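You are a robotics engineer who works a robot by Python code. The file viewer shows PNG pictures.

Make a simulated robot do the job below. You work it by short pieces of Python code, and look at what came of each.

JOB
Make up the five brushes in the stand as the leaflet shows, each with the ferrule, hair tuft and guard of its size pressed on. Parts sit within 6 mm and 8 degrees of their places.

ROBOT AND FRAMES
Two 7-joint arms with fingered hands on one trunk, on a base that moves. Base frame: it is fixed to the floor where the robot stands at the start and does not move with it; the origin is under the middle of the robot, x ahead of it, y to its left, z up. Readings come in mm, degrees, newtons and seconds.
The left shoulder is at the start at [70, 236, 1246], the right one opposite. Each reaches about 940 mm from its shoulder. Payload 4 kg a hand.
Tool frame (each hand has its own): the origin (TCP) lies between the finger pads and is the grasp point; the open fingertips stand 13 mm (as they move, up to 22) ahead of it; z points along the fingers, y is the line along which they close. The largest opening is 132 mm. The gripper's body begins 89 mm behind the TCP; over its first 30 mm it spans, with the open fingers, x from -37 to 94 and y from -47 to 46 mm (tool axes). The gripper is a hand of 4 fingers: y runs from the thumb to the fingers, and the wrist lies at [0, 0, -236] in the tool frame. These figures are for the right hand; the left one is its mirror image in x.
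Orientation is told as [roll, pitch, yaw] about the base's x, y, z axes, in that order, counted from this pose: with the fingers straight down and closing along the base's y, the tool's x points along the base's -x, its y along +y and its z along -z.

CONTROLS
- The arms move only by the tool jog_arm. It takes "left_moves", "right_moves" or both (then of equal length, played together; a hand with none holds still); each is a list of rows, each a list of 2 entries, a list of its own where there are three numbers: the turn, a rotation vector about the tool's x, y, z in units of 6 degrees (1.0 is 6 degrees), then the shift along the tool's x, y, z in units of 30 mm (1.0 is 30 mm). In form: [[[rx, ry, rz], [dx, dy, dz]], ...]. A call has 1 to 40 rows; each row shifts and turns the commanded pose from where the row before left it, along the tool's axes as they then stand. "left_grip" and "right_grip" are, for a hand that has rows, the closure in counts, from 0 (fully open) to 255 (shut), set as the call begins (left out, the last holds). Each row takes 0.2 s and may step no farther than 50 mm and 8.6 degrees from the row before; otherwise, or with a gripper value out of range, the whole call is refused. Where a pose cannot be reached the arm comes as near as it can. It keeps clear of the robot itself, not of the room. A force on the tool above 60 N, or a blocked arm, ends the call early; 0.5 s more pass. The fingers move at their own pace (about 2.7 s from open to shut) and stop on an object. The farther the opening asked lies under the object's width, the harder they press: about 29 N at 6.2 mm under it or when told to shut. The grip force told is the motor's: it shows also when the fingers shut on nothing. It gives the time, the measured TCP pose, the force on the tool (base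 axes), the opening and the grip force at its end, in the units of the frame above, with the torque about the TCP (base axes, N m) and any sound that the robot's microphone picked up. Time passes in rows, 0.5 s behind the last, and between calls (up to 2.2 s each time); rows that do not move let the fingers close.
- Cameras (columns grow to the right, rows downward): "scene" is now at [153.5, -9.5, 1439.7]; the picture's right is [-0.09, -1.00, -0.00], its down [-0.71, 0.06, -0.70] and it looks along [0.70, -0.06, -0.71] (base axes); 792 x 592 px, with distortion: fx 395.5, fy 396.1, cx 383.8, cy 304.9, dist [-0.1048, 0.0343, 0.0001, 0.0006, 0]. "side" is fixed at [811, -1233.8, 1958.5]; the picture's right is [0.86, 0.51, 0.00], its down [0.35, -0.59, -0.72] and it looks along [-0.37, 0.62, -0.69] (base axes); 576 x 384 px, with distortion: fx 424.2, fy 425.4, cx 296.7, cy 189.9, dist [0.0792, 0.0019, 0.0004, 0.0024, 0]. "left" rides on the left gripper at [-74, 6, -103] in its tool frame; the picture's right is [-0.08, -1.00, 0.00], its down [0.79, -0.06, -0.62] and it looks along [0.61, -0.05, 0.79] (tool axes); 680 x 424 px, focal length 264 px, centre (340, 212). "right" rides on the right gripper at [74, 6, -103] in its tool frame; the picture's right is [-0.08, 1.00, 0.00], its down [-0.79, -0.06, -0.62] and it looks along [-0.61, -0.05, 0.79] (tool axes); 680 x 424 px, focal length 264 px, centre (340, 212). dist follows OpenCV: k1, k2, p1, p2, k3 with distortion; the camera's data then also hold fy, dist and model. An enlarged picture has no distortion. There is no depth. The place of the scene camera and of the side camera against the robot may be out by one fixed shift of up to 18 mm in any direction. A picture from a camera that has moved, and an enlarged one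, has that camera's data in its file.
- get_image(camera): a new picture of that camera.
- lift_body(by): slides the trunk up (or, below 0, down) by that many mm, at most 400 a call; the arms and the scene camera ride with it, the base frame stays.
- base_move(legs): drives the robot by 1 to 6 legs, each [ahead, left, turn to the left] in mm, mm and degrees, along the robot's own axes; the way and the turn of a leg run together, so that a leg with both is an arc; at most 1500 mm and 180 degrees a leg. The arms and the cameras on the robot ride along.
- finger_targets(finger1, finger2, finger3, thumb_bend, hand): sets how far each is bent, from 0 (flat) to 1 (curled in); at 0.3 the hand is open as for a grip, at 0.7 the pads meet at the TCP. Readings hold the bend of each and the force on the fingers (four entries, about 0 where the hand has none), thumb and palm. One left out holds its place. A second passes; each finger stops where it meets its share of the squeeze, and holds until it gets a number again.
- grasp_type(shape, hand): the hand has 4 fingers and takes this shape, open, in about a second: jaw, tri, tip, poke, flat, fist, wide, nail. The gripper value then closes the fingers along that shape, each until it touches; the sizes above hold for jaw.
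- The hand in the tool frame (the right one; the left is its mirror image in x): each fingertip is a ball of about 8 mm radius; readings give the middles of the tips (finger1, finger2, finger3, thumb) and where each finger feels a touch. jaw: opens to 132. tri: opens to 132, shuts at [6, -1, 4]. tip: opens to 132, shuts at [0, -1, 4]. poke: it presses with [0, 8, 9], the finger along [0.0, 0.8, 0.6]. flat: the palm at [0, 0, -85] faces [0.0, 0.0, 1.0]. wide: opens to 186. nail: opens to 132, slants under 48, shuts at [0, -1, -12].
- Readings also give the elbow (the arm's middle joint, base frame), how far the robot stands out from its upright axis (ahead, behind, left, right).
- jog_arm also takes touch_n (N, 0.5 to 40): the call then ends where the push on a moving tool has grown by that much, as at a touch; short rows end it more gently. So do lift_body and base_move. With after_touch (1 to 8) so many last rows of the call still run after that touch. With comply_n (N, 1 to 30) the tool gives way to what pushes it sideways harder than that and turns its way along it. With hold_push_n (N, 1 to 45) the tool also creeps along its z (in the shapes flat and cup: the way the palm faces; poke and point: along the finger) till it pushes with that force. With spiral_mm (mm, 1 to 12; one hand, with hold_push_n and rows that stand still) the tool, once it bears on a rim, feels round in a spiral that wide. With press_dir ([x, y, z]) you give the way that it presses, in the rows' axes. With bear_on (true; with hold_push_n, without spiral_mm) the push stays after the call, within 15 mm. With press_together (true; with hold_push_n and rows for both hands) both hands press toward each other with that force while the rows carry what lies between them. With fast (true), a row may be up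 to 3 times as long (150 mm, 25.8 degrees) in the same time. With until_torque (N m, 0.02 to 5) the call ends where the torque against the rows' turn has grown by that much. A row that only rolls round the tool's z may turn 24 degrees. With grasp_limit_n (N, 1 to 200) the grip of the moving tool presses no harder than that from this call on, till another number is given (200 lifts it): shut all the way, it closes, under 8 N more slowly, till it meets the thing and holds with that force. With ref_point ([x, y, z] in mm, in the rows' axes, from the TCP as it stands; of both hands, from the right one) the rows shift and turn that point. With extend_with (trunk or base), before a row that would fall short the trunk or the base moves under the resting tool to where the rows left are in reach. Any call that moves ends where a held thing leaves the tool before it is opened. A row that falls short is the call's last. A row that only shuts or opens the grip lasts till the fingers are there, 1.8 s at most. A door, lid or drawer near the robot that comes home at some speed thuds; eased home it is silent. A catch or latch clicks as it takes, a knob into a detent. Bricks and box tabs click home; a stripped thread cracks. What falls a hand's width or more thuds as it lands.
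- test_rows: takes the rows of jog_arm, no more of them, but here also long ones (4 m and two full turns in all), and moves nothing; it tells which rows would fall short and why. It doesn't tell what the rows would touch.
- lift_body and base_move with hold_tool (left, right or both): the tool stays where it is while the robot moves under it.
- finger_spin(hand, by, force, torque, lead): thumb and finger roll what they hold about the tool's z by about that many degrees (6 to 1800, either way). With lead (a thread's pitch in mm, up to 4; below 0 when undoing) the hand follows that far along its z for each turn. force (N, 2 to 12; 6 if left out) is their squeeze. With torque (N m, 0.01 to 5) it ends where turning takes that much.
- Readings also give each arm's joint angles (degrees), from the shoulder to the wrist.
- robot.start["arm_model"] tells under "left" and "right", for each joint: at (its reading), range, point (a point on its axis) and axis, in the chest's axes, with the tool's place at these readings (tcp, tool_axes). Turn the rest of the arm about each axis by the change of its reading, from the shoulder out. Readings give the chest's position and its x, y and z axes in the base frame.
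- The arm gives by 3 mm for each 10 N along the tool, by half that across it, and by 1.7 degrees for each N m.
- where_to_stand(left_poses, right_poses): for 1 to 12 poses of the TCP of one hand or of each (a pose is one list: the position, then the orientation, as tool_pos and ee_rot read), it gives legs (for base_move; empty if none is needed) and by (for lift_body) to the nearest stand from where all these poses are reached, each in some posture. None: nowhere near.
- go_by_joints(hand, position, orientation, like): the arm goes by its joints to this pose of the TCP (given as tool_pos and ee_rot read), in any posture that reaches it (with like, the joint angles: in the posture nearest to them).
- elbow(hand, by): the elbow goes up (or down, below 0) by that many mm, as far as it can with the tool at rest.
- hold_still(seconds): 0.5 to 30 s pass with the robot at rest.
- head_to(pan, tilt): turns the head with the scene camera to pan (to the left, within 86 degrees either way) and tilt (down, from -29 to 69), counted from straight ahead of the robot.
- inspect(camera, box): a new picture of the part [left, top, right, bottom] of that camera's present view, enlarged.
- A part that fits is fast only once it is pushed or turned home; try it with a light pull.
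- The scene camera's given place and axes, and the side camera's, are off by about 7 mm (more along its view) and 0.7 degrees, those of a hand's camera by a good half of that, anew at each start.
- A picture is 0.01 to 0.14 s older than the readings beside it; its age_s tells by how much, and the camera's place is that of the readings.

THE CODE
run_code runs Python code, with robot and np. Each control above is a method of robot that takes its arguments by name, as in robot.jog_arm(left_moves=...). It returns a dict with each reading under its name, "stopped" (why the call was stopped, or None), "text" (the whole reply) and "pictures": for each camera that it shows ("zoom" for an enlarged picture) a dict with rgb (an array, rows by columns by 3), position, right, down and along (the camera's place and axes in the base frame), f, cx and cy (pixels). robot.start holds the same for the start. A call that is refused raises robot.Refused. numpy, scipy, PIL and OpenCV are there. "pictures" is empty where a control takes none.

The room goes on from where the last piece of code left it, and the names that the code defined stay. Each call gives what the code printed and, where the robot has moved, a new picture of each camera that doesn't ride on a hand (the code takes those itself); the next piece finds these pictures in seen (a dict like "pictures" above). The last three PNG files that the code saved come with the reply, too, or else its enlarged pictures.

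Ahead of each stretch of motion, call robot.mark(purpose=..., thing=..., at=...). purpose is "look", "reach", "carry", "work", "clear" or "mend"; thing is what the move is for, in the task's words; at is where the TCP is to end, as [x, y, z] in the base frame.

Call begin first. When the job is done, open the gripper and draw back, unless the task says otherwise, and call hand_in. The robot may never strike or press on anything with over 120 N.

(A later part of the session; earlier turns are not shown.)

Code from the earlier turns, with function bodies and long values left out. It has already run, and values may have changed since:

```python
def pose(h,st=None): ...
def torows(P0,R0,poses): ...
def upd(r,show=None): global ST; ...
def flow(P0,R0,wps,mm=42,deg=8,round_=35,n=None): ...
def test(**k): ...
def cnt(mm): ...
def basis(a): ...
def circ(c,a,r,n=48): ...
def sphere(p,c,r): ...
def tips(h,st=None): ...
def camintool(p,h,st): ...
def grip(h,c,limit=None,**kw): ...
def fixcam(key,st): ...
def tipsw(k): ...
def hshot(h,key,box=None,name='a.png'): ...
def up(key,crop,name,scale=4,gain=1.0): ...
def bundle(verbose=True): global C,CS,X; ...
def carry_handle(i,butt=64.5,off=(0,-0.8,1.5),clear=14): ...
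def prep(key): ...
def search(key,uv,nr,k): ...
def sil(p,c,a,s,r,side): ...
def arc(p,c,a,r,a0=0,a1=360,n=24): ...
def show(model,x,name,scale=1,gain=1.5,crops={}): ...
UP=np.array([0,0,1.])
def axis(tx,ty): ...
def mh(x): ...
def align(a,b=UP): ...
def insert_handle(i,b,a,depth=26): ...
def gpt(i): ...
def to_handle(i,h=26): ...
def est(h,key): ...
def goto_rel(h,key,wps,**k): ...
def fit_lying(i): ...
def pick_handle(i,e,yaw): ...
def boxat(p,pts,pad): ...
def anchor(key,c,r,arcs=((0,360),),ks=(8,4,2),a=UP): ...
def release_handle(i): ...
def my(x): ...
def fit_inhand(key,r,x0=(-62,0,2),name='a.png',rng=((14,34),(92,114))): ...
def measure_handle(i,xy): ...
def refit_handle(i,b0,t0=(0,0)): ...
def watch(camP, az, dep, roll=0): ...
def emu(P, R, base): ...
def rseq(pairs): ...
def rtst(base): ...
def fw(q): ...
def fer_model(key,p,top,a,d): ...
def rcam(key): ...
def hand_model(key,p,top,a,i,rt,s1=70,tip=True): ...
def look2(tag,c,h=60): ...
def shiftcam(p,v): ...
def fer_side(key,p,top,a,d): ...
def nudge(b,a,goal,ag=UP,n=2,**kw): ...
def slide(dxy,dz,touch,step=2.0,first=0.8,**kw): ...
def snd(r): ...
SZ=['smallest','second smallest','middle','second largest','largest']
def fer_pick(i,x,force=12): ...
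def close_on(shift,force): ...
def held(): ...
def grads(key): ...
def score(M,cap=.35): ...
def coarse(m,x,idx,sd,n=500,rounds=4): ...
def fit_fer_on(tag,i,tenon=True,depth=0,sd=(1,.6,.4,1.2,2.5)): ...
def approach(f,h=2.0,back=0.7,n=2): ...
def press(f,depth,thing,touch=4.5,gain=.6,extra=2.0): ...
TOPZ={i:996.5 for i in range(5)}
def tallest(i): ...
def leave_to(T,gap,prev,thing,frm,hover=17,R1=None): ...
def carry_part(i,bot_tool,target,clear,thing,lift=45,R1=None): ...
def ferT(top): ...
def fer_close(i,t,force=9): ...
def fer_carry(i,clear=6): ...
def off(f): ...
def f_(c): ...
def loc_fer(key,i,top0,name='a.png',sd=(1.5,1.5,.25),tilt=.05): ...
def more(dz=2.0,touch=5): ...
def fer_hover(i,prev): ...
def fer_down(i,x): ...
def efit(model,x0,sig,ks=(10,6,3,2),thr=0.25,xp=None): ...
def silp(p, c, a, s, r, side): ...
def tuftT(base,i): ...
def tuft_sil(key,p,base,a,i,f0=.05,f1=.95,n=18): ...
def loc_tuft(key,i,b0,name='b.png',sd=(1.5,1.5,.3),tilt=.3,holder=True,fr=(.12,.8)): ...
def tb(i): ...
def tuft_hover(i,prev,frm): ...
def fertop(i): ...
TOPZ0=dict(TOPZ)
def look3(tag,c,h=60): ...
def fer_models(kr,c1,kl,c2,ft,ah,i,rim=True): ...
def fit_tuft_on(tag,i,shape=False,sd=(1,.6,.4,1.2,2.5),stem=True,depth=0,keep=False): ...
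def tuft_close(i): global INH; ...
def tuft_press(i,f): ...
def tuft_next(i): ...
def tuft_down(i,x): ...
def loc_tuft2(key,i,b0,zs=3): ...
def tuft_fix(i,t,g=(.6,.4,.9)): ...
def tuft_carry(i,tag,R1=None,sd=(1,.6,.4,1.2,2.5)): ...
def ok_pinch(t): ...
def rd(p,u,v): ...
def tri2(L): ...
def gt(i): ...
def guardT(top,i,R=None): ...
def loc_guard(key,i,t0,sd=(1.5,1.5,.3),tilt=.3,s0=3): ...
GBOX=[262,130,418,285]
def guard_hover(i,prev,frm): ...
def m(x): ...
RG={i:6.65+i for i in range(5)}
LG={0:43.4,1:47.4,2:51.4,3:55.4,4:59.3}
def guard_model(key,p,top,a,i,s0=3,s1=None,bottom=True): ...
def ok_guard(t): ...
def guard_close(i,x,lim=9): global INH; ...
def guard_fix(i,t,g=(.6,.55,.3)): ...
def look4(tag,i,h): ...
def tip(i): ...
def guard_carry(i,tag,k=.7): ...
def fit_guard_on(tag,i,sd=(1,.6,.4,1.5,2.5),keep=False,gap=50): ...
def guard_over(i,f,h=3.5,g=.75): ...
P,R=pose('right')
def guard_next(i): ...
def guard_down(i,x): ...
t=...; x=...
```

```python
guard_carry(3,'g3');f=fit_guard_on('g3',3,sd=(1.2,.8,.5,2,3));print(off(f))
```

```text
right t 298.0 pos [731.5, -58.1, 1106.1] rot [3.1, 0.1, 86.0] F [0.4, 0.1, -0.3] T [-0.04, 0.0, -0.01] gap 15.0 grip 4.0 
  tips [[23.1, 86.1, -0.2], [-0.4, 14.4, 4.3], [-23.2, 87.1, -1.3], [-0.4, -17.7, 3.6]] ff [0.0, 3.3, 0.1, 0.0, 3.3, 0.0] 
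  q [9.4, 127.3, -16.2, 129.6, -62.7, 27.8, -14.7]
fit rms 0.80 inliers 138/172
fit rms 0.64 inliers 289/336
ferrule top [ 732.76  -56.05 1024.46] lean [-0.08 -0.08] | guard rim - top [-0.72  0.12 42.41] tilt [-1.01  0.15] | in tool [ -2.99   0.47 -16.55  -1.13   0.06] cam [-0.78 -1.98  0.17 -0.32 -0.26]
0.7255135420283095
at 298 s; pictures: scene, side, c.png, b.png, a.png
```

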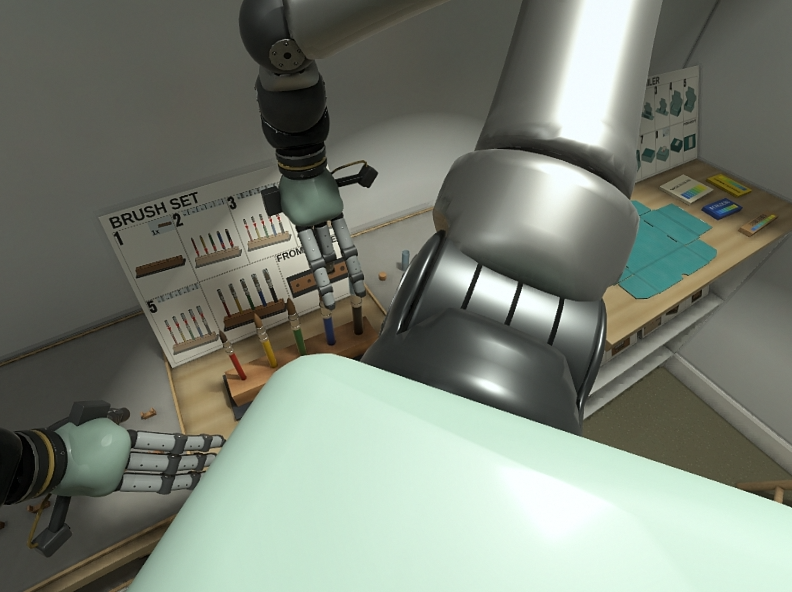

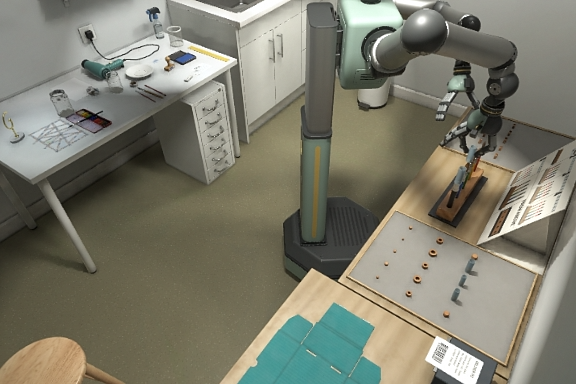

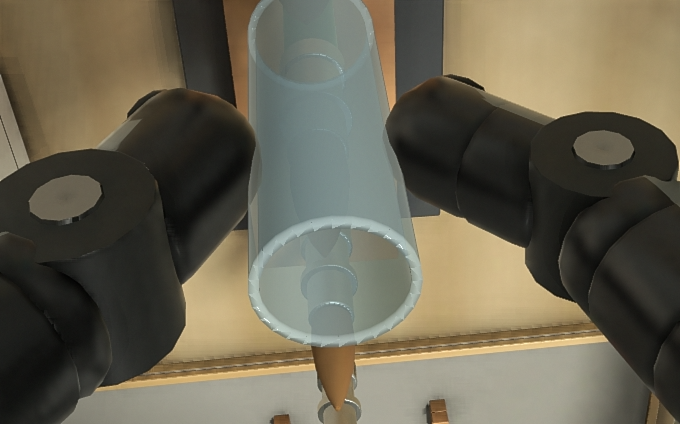

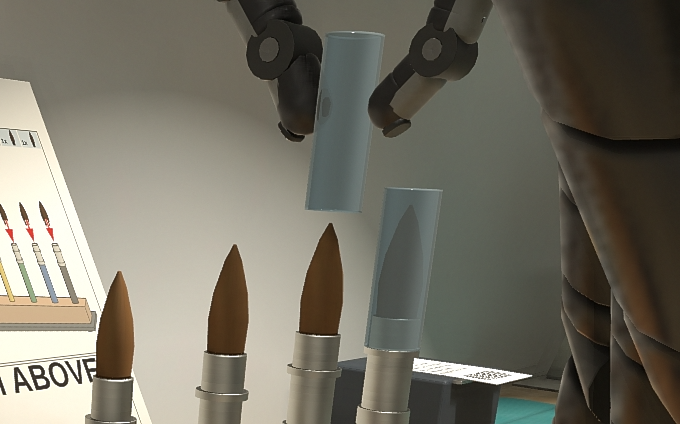

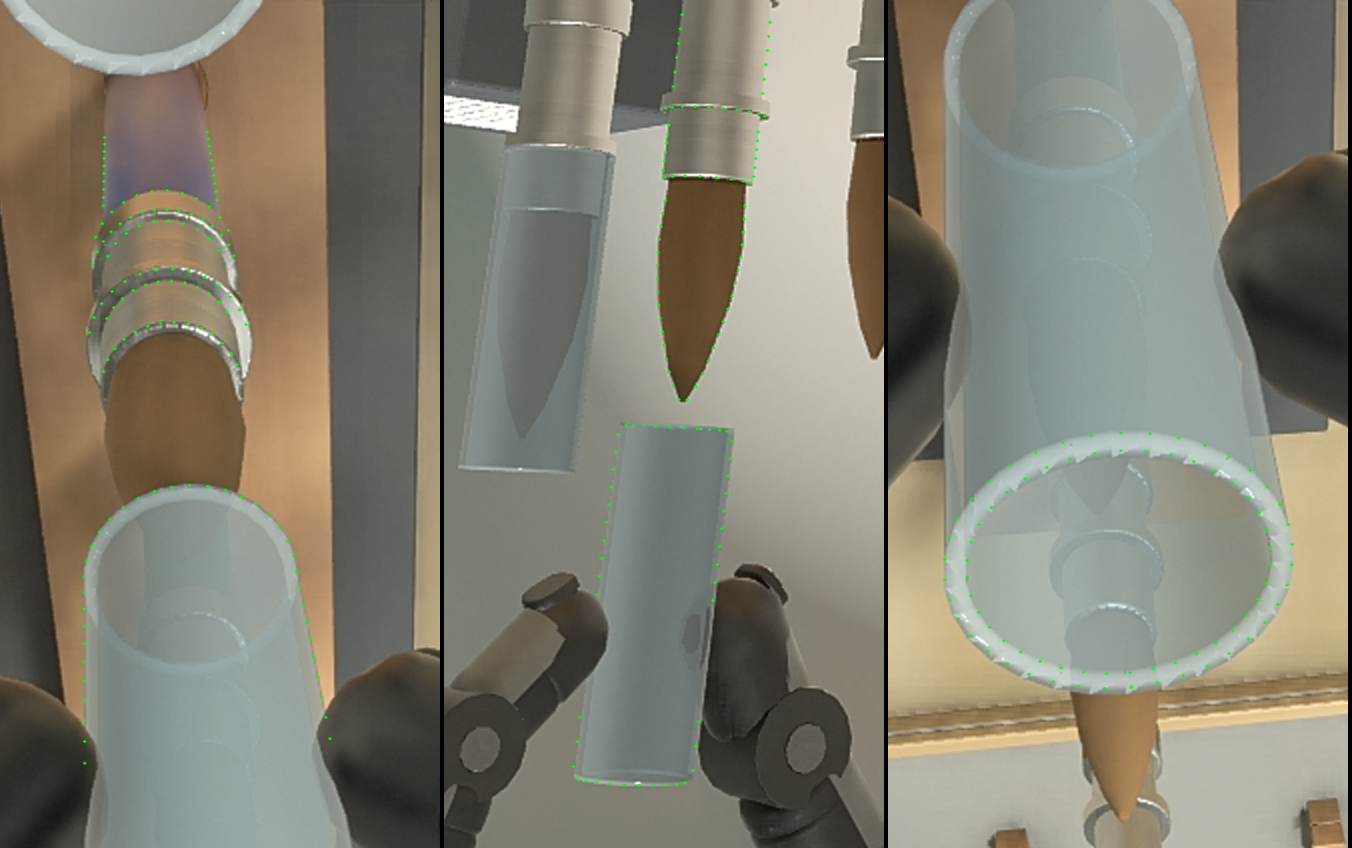

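```python
def guard_over(i,f,h=-3,g=.6,touch=2.5):
    P,R=pose('right');Q=align(f['a'],UP) if np.degrees(np.arccos(min(1,f['a']@UP)))>.5 else np.eye(3)
    b=f['b'];e=(f['t']-b)*[1,1,0];L=np.linalg.norm(e);e=e*max(g,1-.5/max(L,1e-6));H0=b[2]-f['t'][2]
    w=lambda z:(np.array([b[0]+e[0],b[1]+e[1],f['t'][2]+z])+Q@(P-b),Q@R)
    robot.mark(purpose='work',thing=SZ[i]+' guard',at=(w(-12)[0]).tolist())
    rows=torows(P,R,flow(P,R,[w(H0-12),w(4)],mm=5,round_=6)+[w(z) for z in np.linspace(4,h,5)[1:]]);assert test(right_moves=rows)
    return upd(robot.jog_arm(right_moves=rows,touch_n=touch),['right'])
r=guard_over(3,f)
look4('g4',3,LG[3]+12);f=fit_guard_on('g4',3,sd=(.3,.3,.3,.7,1.2),gap=-3);print(off(f))
```

```text
right t 301.0 pos [732.5, -58.7, 1060.5] rot [3.8, 0.1, 86.0] F [0.0, -0.3, -0.2] T [0.02, 0.01, -0.02] gap 15.0 grip 4.1 
  tips [[23.1, 86.1, -0.2], [-0.4, 14.4, 4.3], [-23.2, 87.1, -1.3], [-0.4, -17.7, 3.6]] ff [0.0, 3.3, 0.1, 0.0, 3.3, 0.0] 
  q [4.3, 122.8, -17.6, 129.0, -60.7, 21.4, -14.7]
fit rms 0.77 inliers 64/94
fit rms 0.64 inliers 202/258
ferrule top [ 732.98  -56.42 1024.46] lean [ 0.01 -0.24] | guard rim - top [ 0.12  0.08 -3.65] tilt [-0.27  0.07] | in tool [ -3.22   0.46 -16.35  -1.14   0.01] cam [-0.52 -2.09 -0.22 -0.19 -0.05]
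0.14323274126093916
at 301 s; pictures: scene, side, c.png, b.png, a.png
```

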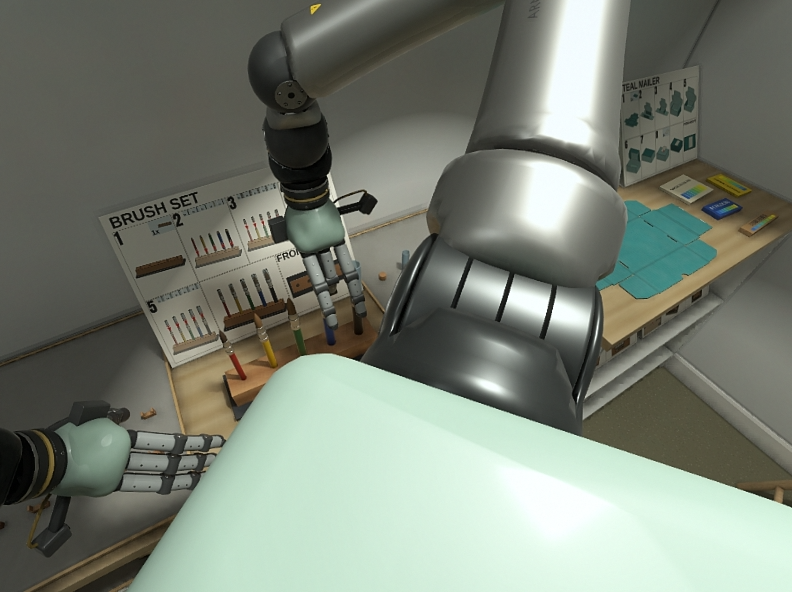

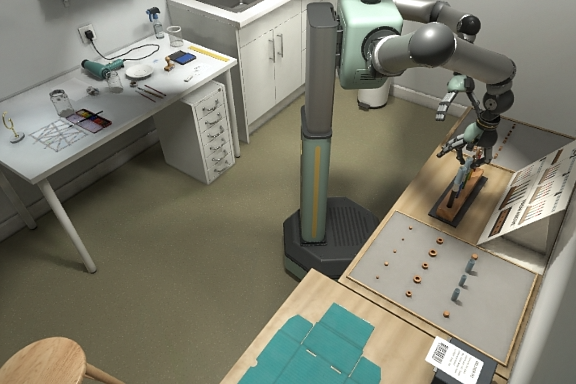

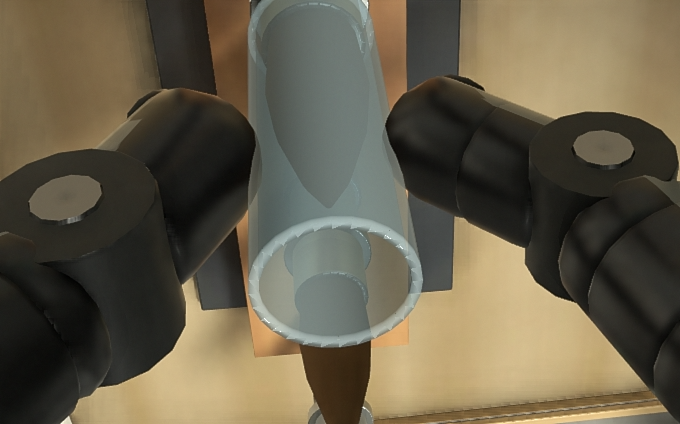

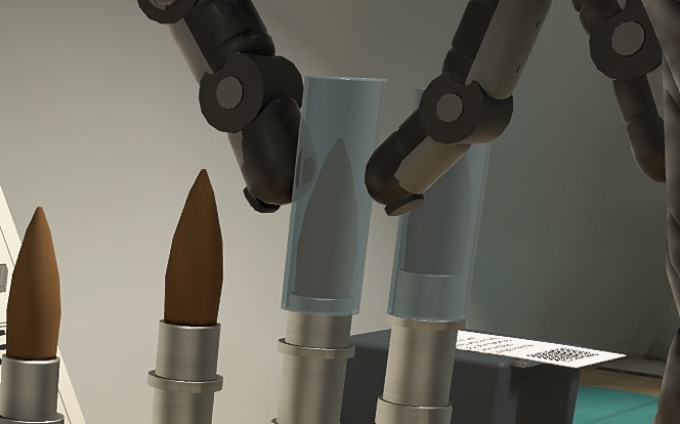

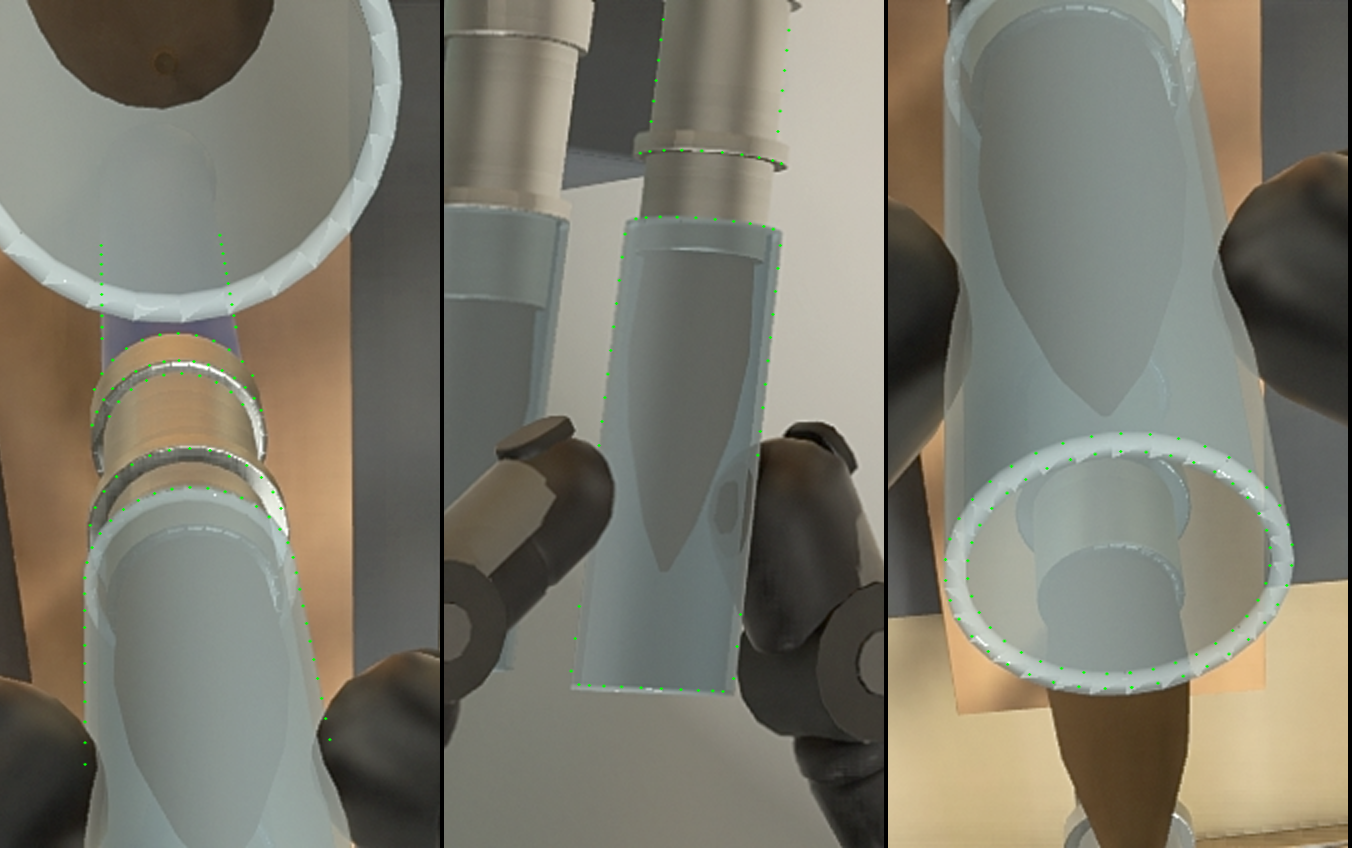

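```python
def guard_press(i,f):
    d=12+(f['b']-f['t'])[2]
    r=slide([0,0],d+3.2,5.5,step=2,first=1.5)
    look4('g5',i,LG[i]+12);f=fit_guard_on('g5',i,sd=(.3,.3,.8,.7,1.2),gap=-12);return r,f
r,f=guard_press(3,f)
```

```text
STOPPED stopped in row 7 (right hand): the force on the tool changed by as much as was asked; the commanded pose now lies on the row's line, as far along as the tool got
right t 303.2 pos [732.7, -59.1, 1051.3] rot [3.8, 0.1, 86.0] F [0.4, -0.5, 2.0] T [-0.01, -0.03, -0.02] gap 16.0 grip 9.1 
  tips [[22.6, 77.8, 4.8], [-0.5, 12.8, 4.4], [-22.9, 79.0, 2.8], [0.4, -18.0, 2.9]] ff [0.1, 7.5, 0.0, 0.1, 7.5, 0.0] 
  q [3.3, 121.9, -18.1, 128.7, -60.3, 19.9, -15.0]
went [ 0.2 -0.4 -9.2] [None, [-2.0, 8.0, 3.9], None, [-1.9, -11.0, 3.9]] ['heard: snap']
fit rms 0.98 inliers 31/60
fit rms 0.67 inliers 165/224
ferrule top [ 733.99  -56.34 1024.47] lean [ 0.45 -0.21] | guard rim - top [ -0.16  -0.   -12.01] tilt [ 0.14 -0.41] | in tool [ -3.46   0.28 -17.91  -0.72  -0.47] cam [-0.32 -1.5   0.09  0.08 -0.14]
at 303 s; pictures: scene, side, c.png, b.png, a.png
```

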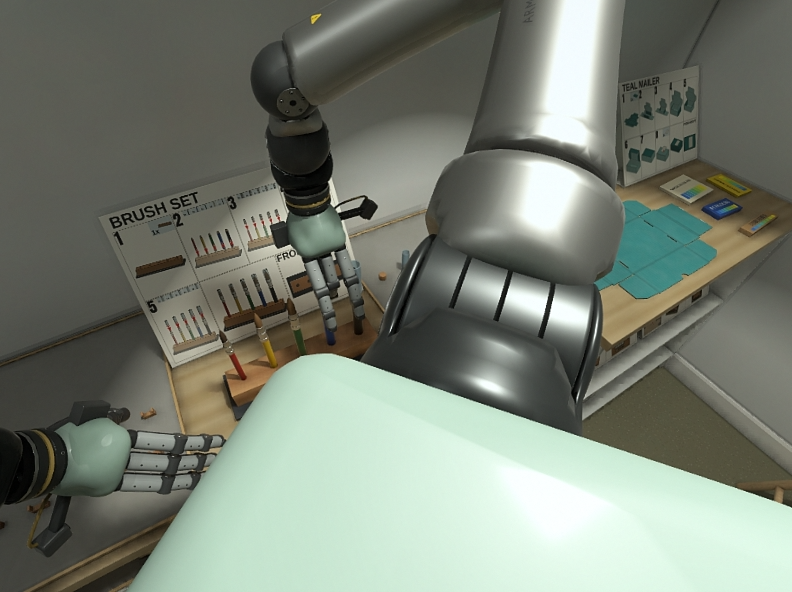

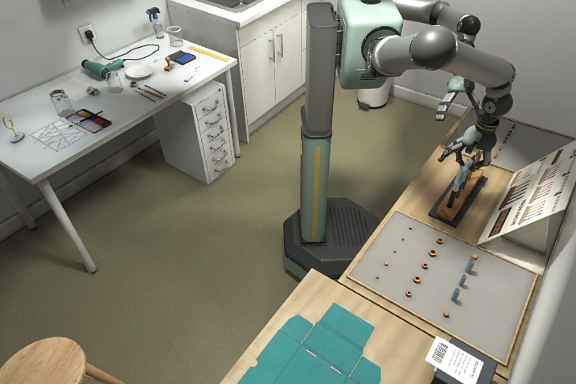

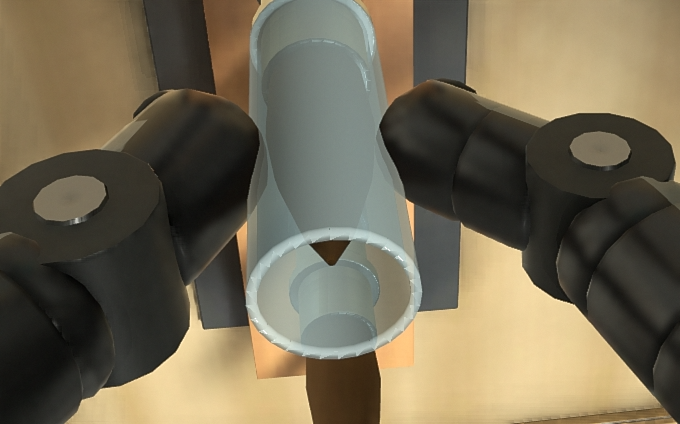

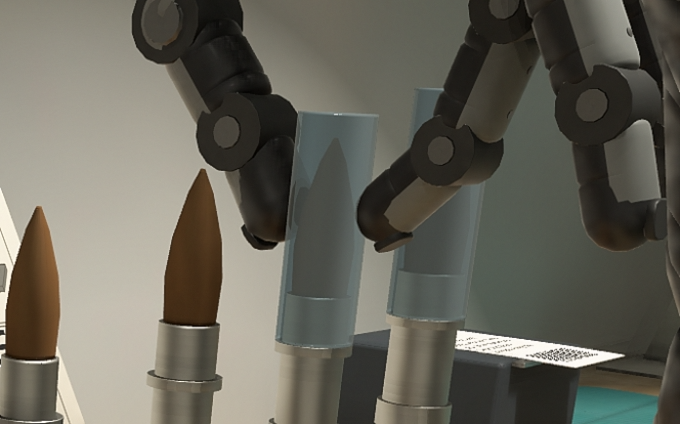

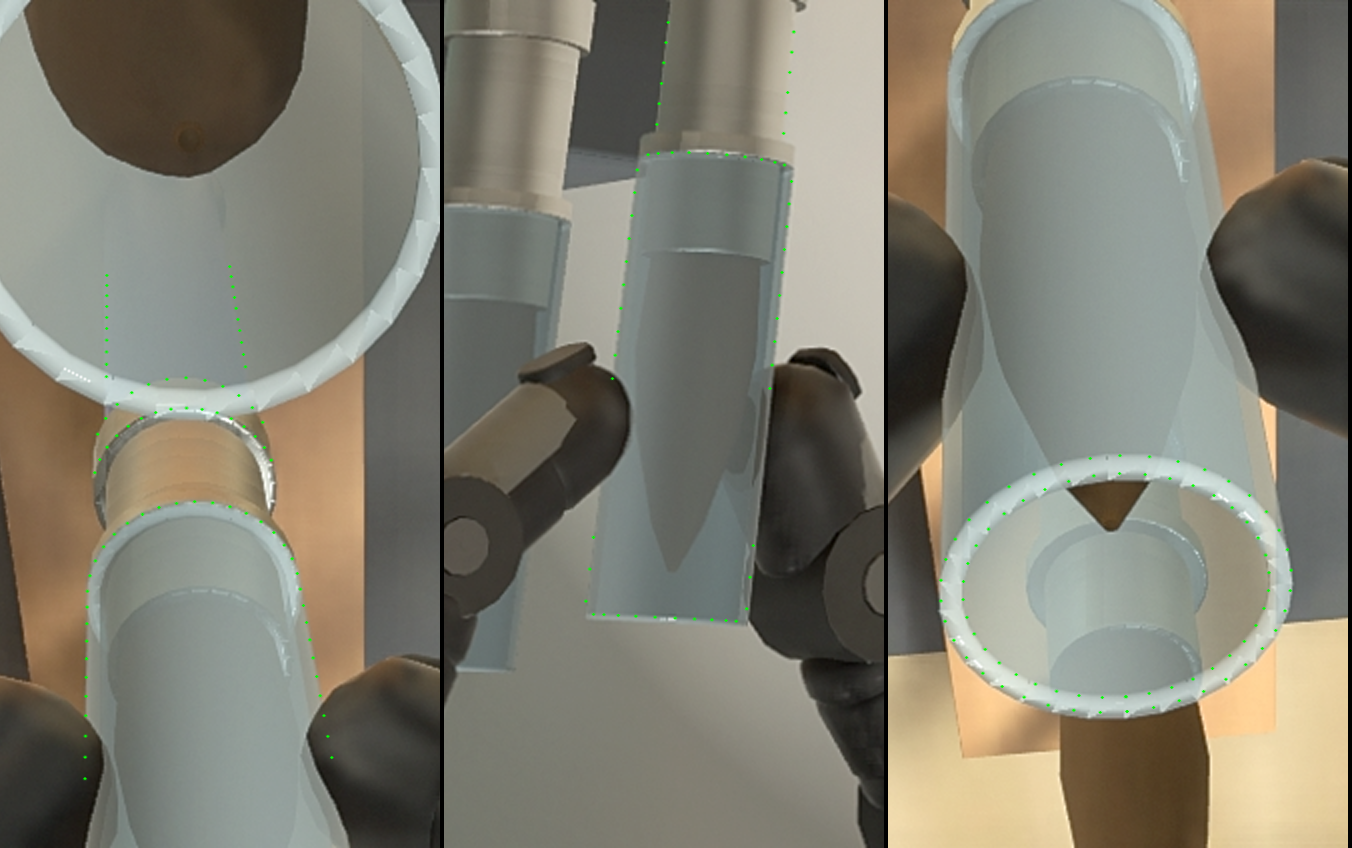

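```python
PP=np.array([-.3,-.6,4.4])
x,t=guard_next(2)
```

```text
right t 308.5 pos [849.1, -310.4, 917.2] rot [3.2, 0.0, 85.9] F [-0.9, -0.2, 0.1] T [0.0, 0.0, -0.02] gap 38.6 grip 0.1 
  tips [[22.1, 102.3, -11.8], [0.3, 26.2, 5.5], [-23.4, 103.3, -12.2], [-0.2, -28.2, 4.2]] ff [0.0, 0.1, 0.1, 0.1, 0.0, 0.0] 
  q [-6.8, 105.6, -38.0, 77.9, -51.0, 25.3, -60.5]
fit rms 0.44 inliers 122/126
rg0_a top [ 850.6  -310.92  916.99   -0.2    -0.04] pinch point in tool [ 0.61 -2.1  16.83]
at 309 s; pictures: scene, side, a.png, b.png
```

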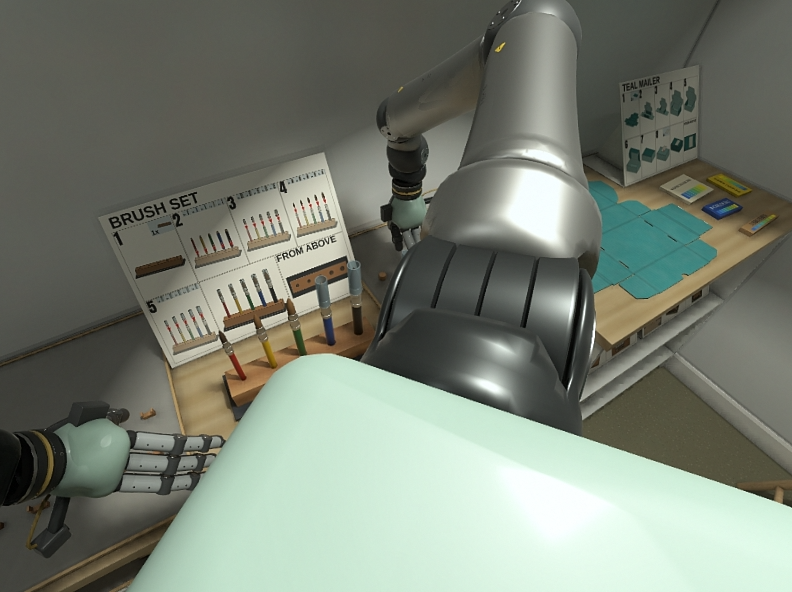

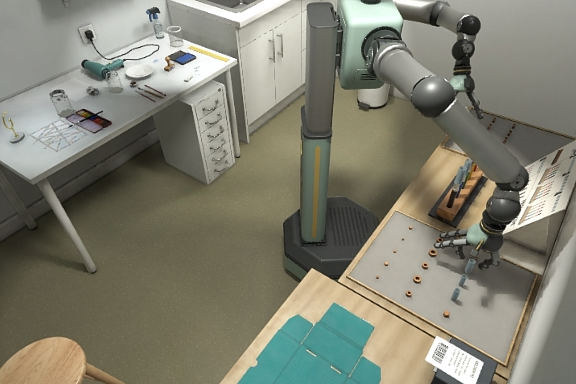

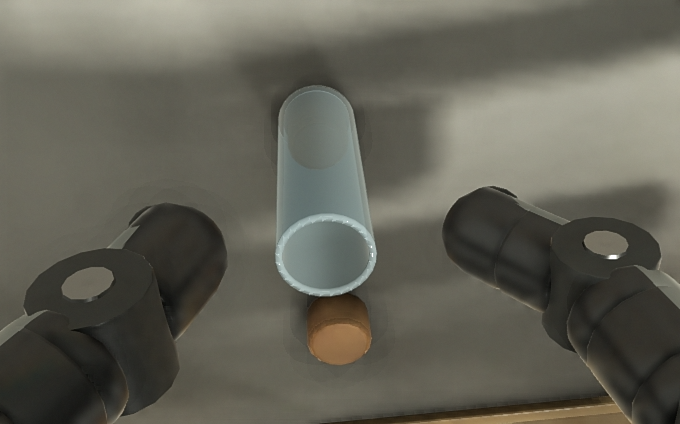

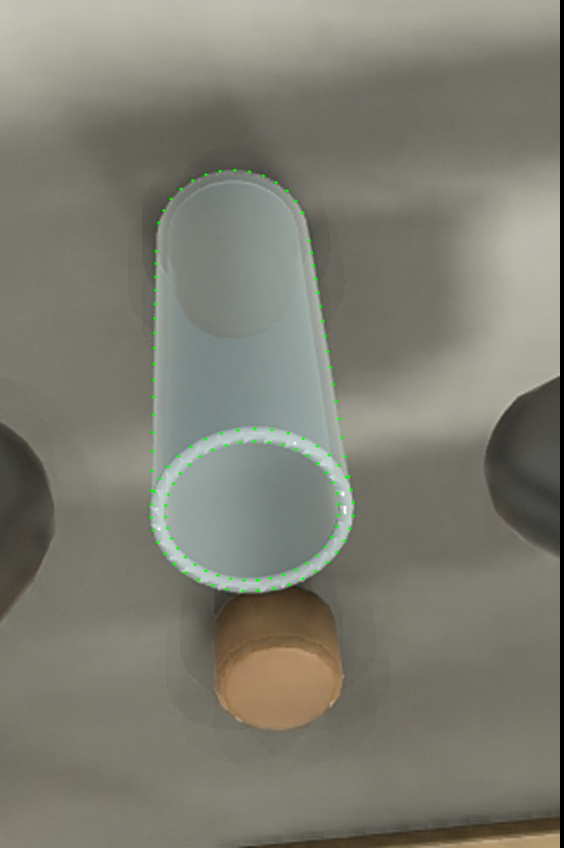

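```python
x,t=guard_down(2,x)
if ok_guard(t):x,t=guard_close(2,x)
```

```text
[  0.69  -0.98 -12.5 ]
right t 309.6 pos [849.8, -312.0, 906.1] rot [3.2, 0.0, 85.9] F [-0.3, 0.3, 1.1] T [0.02, -0.03, 0.02] gap 29.1 grip 0.0 
  tips [[23.4, 99.0, -9.0], [0.2, 22.0, 5.3], [-22.5, 101.3, -10.5], [0.0, -25.0, 3.6]] ff [0.0, 0.1, 0.0, 0.0, 0.1, 0.1] 
  q [-8.4, 104.0, -36.5, 76.4, -51.0, 24.6, -61.2]
fit rms 0.61 inliers 109/126
rg1_a top [ 850.94 -310.69  917.     -0.09    0.1 ] pinch point in tool [-1.43 -1.23  6.23]
at 310 s; pictures: scene, side, a.png, b.png
```

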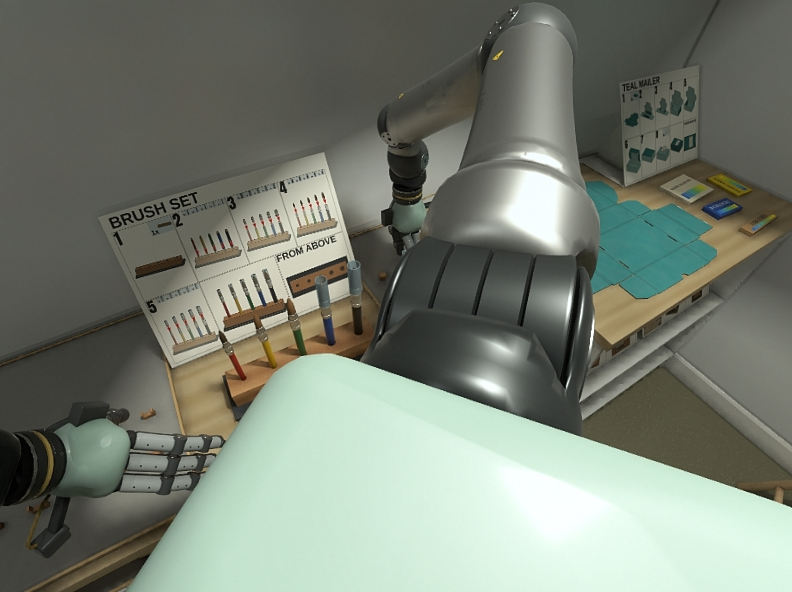

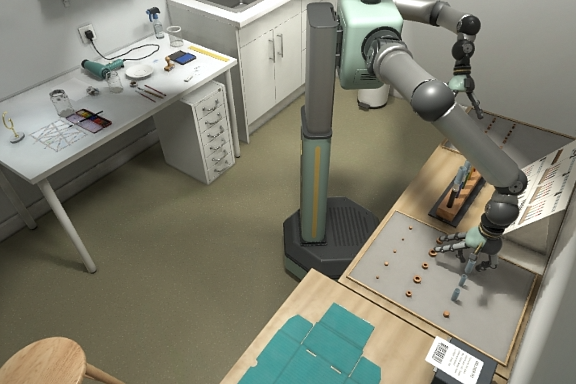

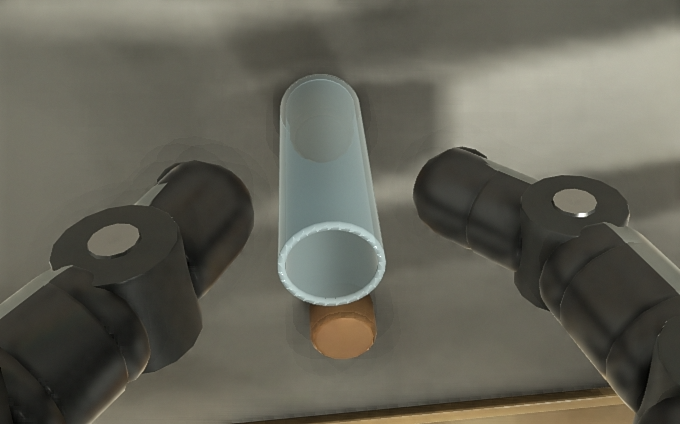

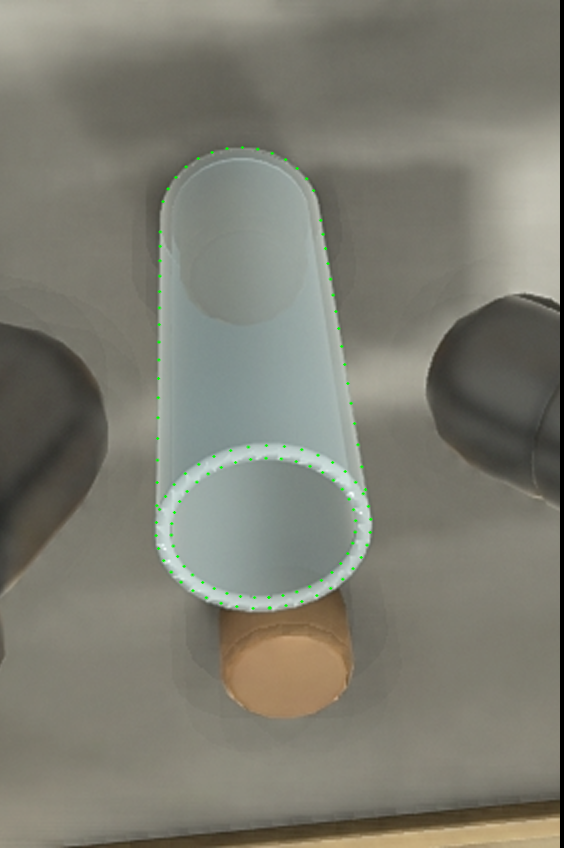

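```python
x,t=guard_fix(2,t,g=(.6,.4,.4))
if ok_guard(t):x,t=guard_close(2,x)
```

```text
right t 310.3 pos [848.7, -311.4, 906.4] rot [3.2, 0.0, 85.9] F [-0.5, -0.1, 0.5] T [-0.02, -0.01, -0.04] gap 24.7 grip 0.1 
  tips [[23.8, 101.6, -11.8], [-0.1, 20.3, 4.2], [-22.5, 101.3, -10.5], [0.2, -22.3, 4.3]] ff [0.1, 0.0, 0.0, 0.1, 0.0, 0.0] 
  q [-8.7, 103.8, -36.1, 76.4, -51.2, 24.5, -61.3]
fit rms 0.60 inliers 110/126
rg1_a top [ 850.09 -310.36  917.32   -0.09    0.05] pinch point in tool [-0.54 -0.79  5.69]
right t 311.8 pos [848.7, -311.4, 906.4] rot [3.2, 0.0, 85.9] F [-0.4, -0.4, 0.0] T [0.02, 0.0, 0.01] gap 15.2 grip 9.0 
  tips [[23.1, 90.7, -2.7], [0.8, 14.8, 5.0], [-23.3, 91.6, -4.4], [0.0, -16.3, 3.2]] ff [0.0, 7.8, 0.1, 0.0, 7.8, 0.0] 
  q [-8.7, 103.8, -36.1, 76.4, -51.2, 24.5, -61.3]
[None, [-0.2, 9.0, 4.0], None, [-0.4, -8.8, 4.8]]
fit rms 0.89 inliers 91/126
rg2_a top [ 848.85 -309.72  917.59   -1.27    0.38] pinch point in tool [-1.02  0.1   5.46]
at 312 s; pictures: scene, side, a.png, b.png
```

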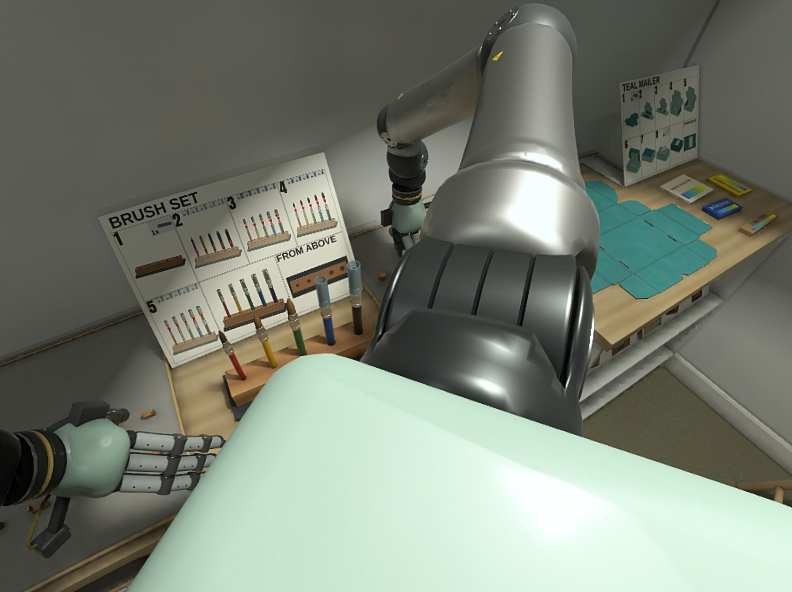

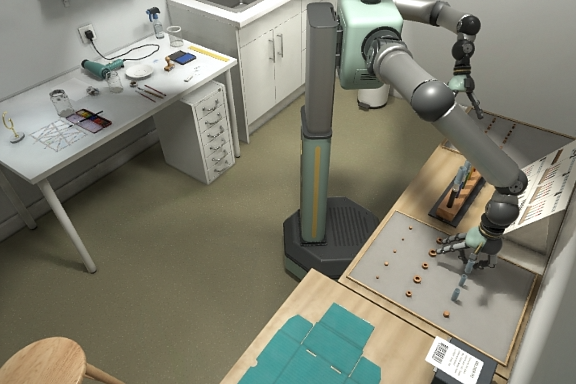

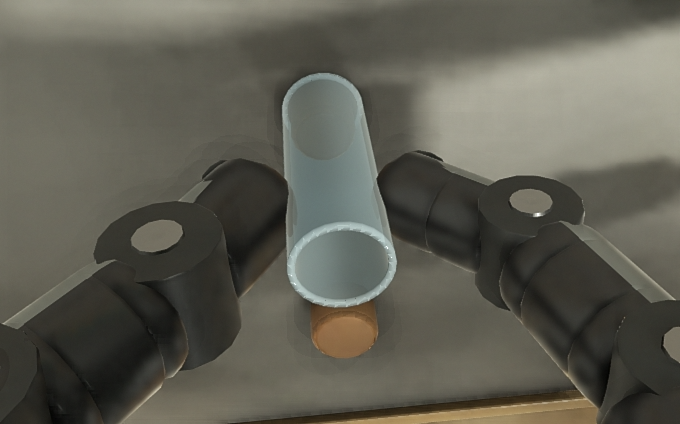

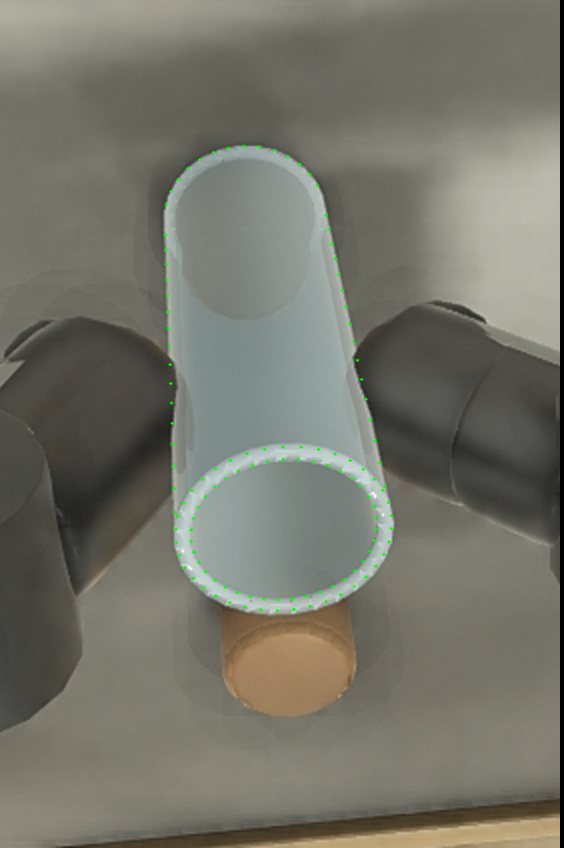

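```python
guard_carry(2,'g3');f=fit_guard_on('g3',2,sd=(1.2,.8,.5,2,3));print(off(f))
```

```text
right t 315.3 pos [739.2, 1.1, 1099.8] rot [4.0, -0.5, 86.0] F [0.2, -0.3, 0.7] T [0.01, -0.02, 0.0] gap 15.1 grip 9.5 
  tips [[23.3, 77.9, 3.6], [0.8, 14.8, 5.0], [-22.7, 77.7, 2.7], [0.0, -16.3, 3.2]] ff [0.0, 7.7, 0.0, 0.1, 7.8, 0.0] 
  q [-4.7, 126.0, -0.6, 127.8, -61.9, 27.8, -6.6]
fit rms 0.84 inliers 137/172
fit rms 0.61 inliers 286/336
ferrule top [ 738.68   -0.52 1021.5 ] lean [-0.02 -0.13] | guard rim - top [ 0.56 -0.17 38.36] tilt [-0.27 -0.77] | in tool [ -0.88   1.27 -12.02  -1.23  -0.3 ] cam [-0.1  -2.42 -0.01 -0.46 -0.5 ]
0.5859219650854303
at 315 s; pictures: scene, side, c.png, b.png, a.png
```

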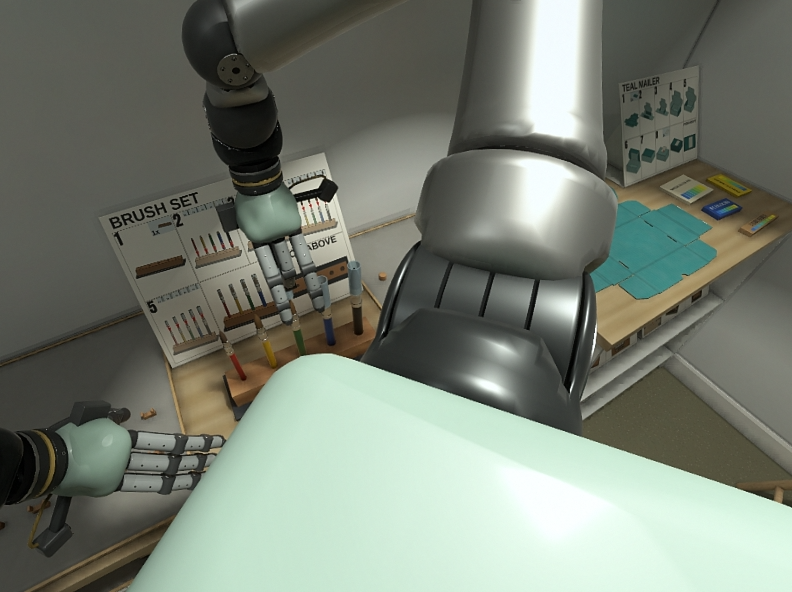

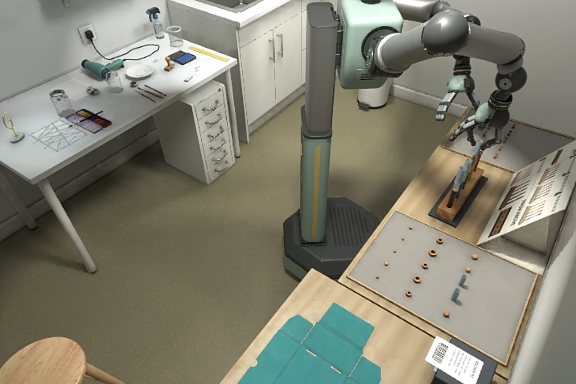

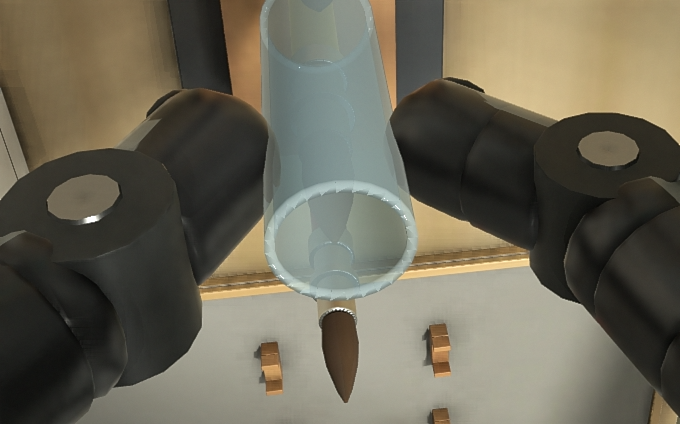

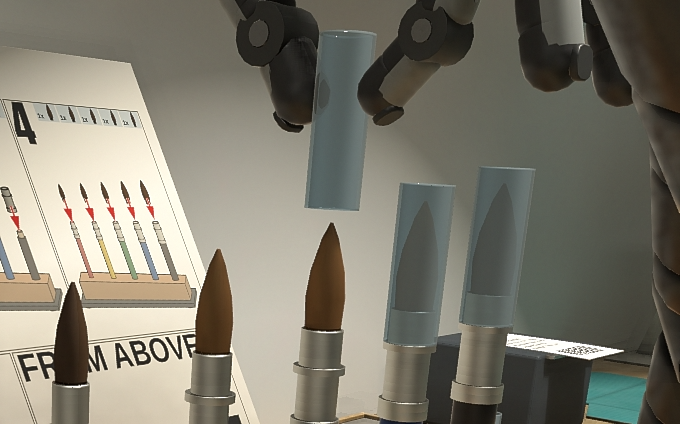

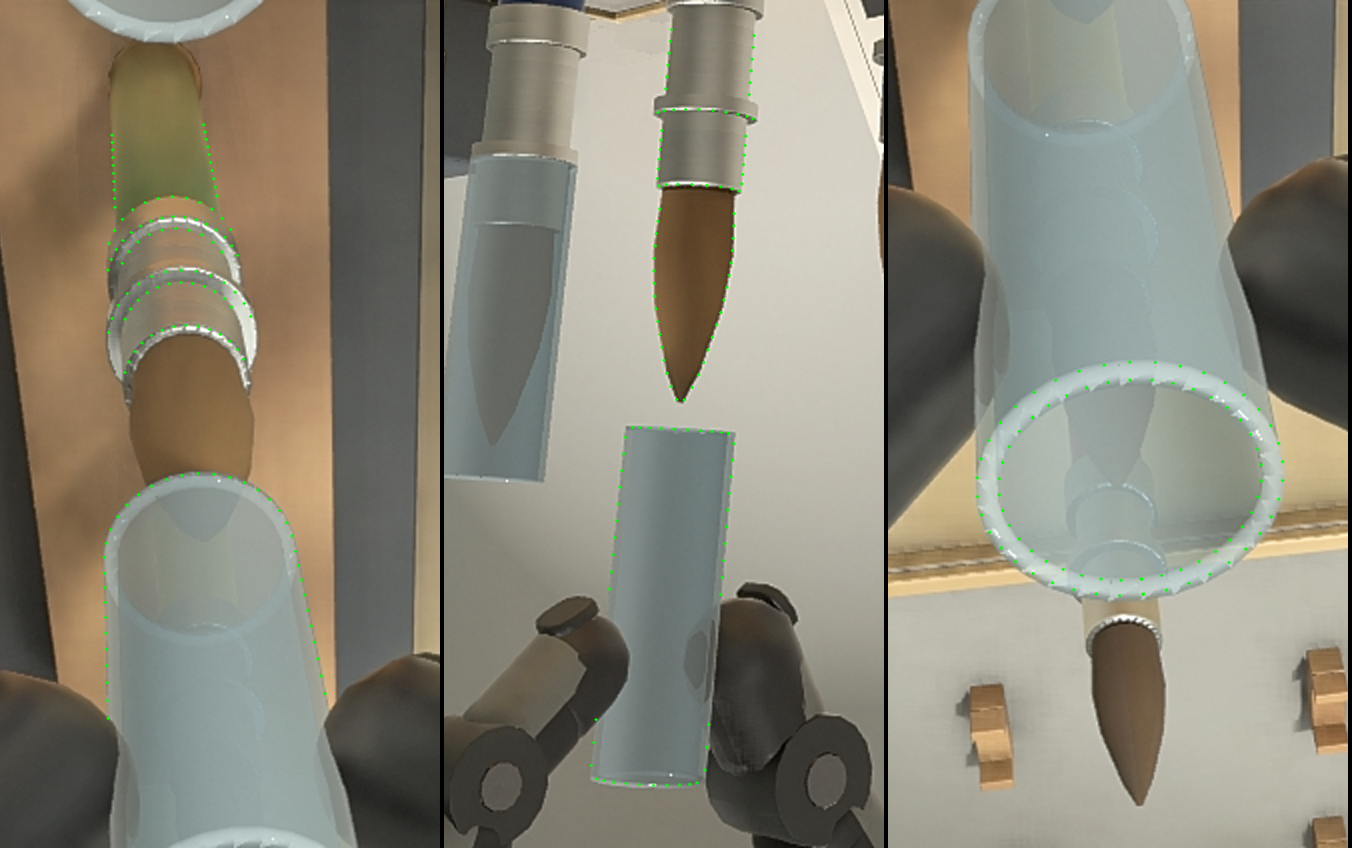

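```python
def guard_on(i,f):
    r=guard_over(i,f)
    look4('g4',i,LG[i]+12);f=fit_guard_on('g4',i,sd=(.3,.3,.3,.7,1.2),gap=-3);print(off(f))
    if not r.get('stopped') and (f['b']-f['t'])[2]<-1.8 and off(f)<1.1:return guard_press(i,f)
    return r,f
r,f=guard_on(2,f)
```

```text
right t 318.3 pos [738.3, -0.8, 1059.8] rot [4.2, 0.8, 86.0] F [0.6, 0.1, -0.5] T [-0.03, -0.01, -0.04] gap 15.1 grip 9.0 
  tips [[23.3, 77.9, 3.6], [0.8, 14.8, 5.0], [-22.7, 77.7, 2.7], [0.0, -16.3, 3.2]] ff [0.1, 7.7, 0.0, 0.0, 7.7, 0.0] 
  q [-11.7, 124.5, 0.0, 127.7, -59.4, 22.3, -5.5]
fit rms 0.83 inliers 66/94
fit rms 0.71 inliers 211/258
ferrule top [ 738.31   -0.92 1021.45] lean [-0.19 -0.3 ] | guard rim - top [-0.25 -0.34 -0.46] tilt [0.11 0.33] | in tool [ -0.95   1.26 -11.98  -1.15  -0.37] cam [ 0.07 -1.5   0.6  -0.94 -0.39]
0.4181926153626
at 318 s; pictures: scene, side, c.png, b.png, a.png
```

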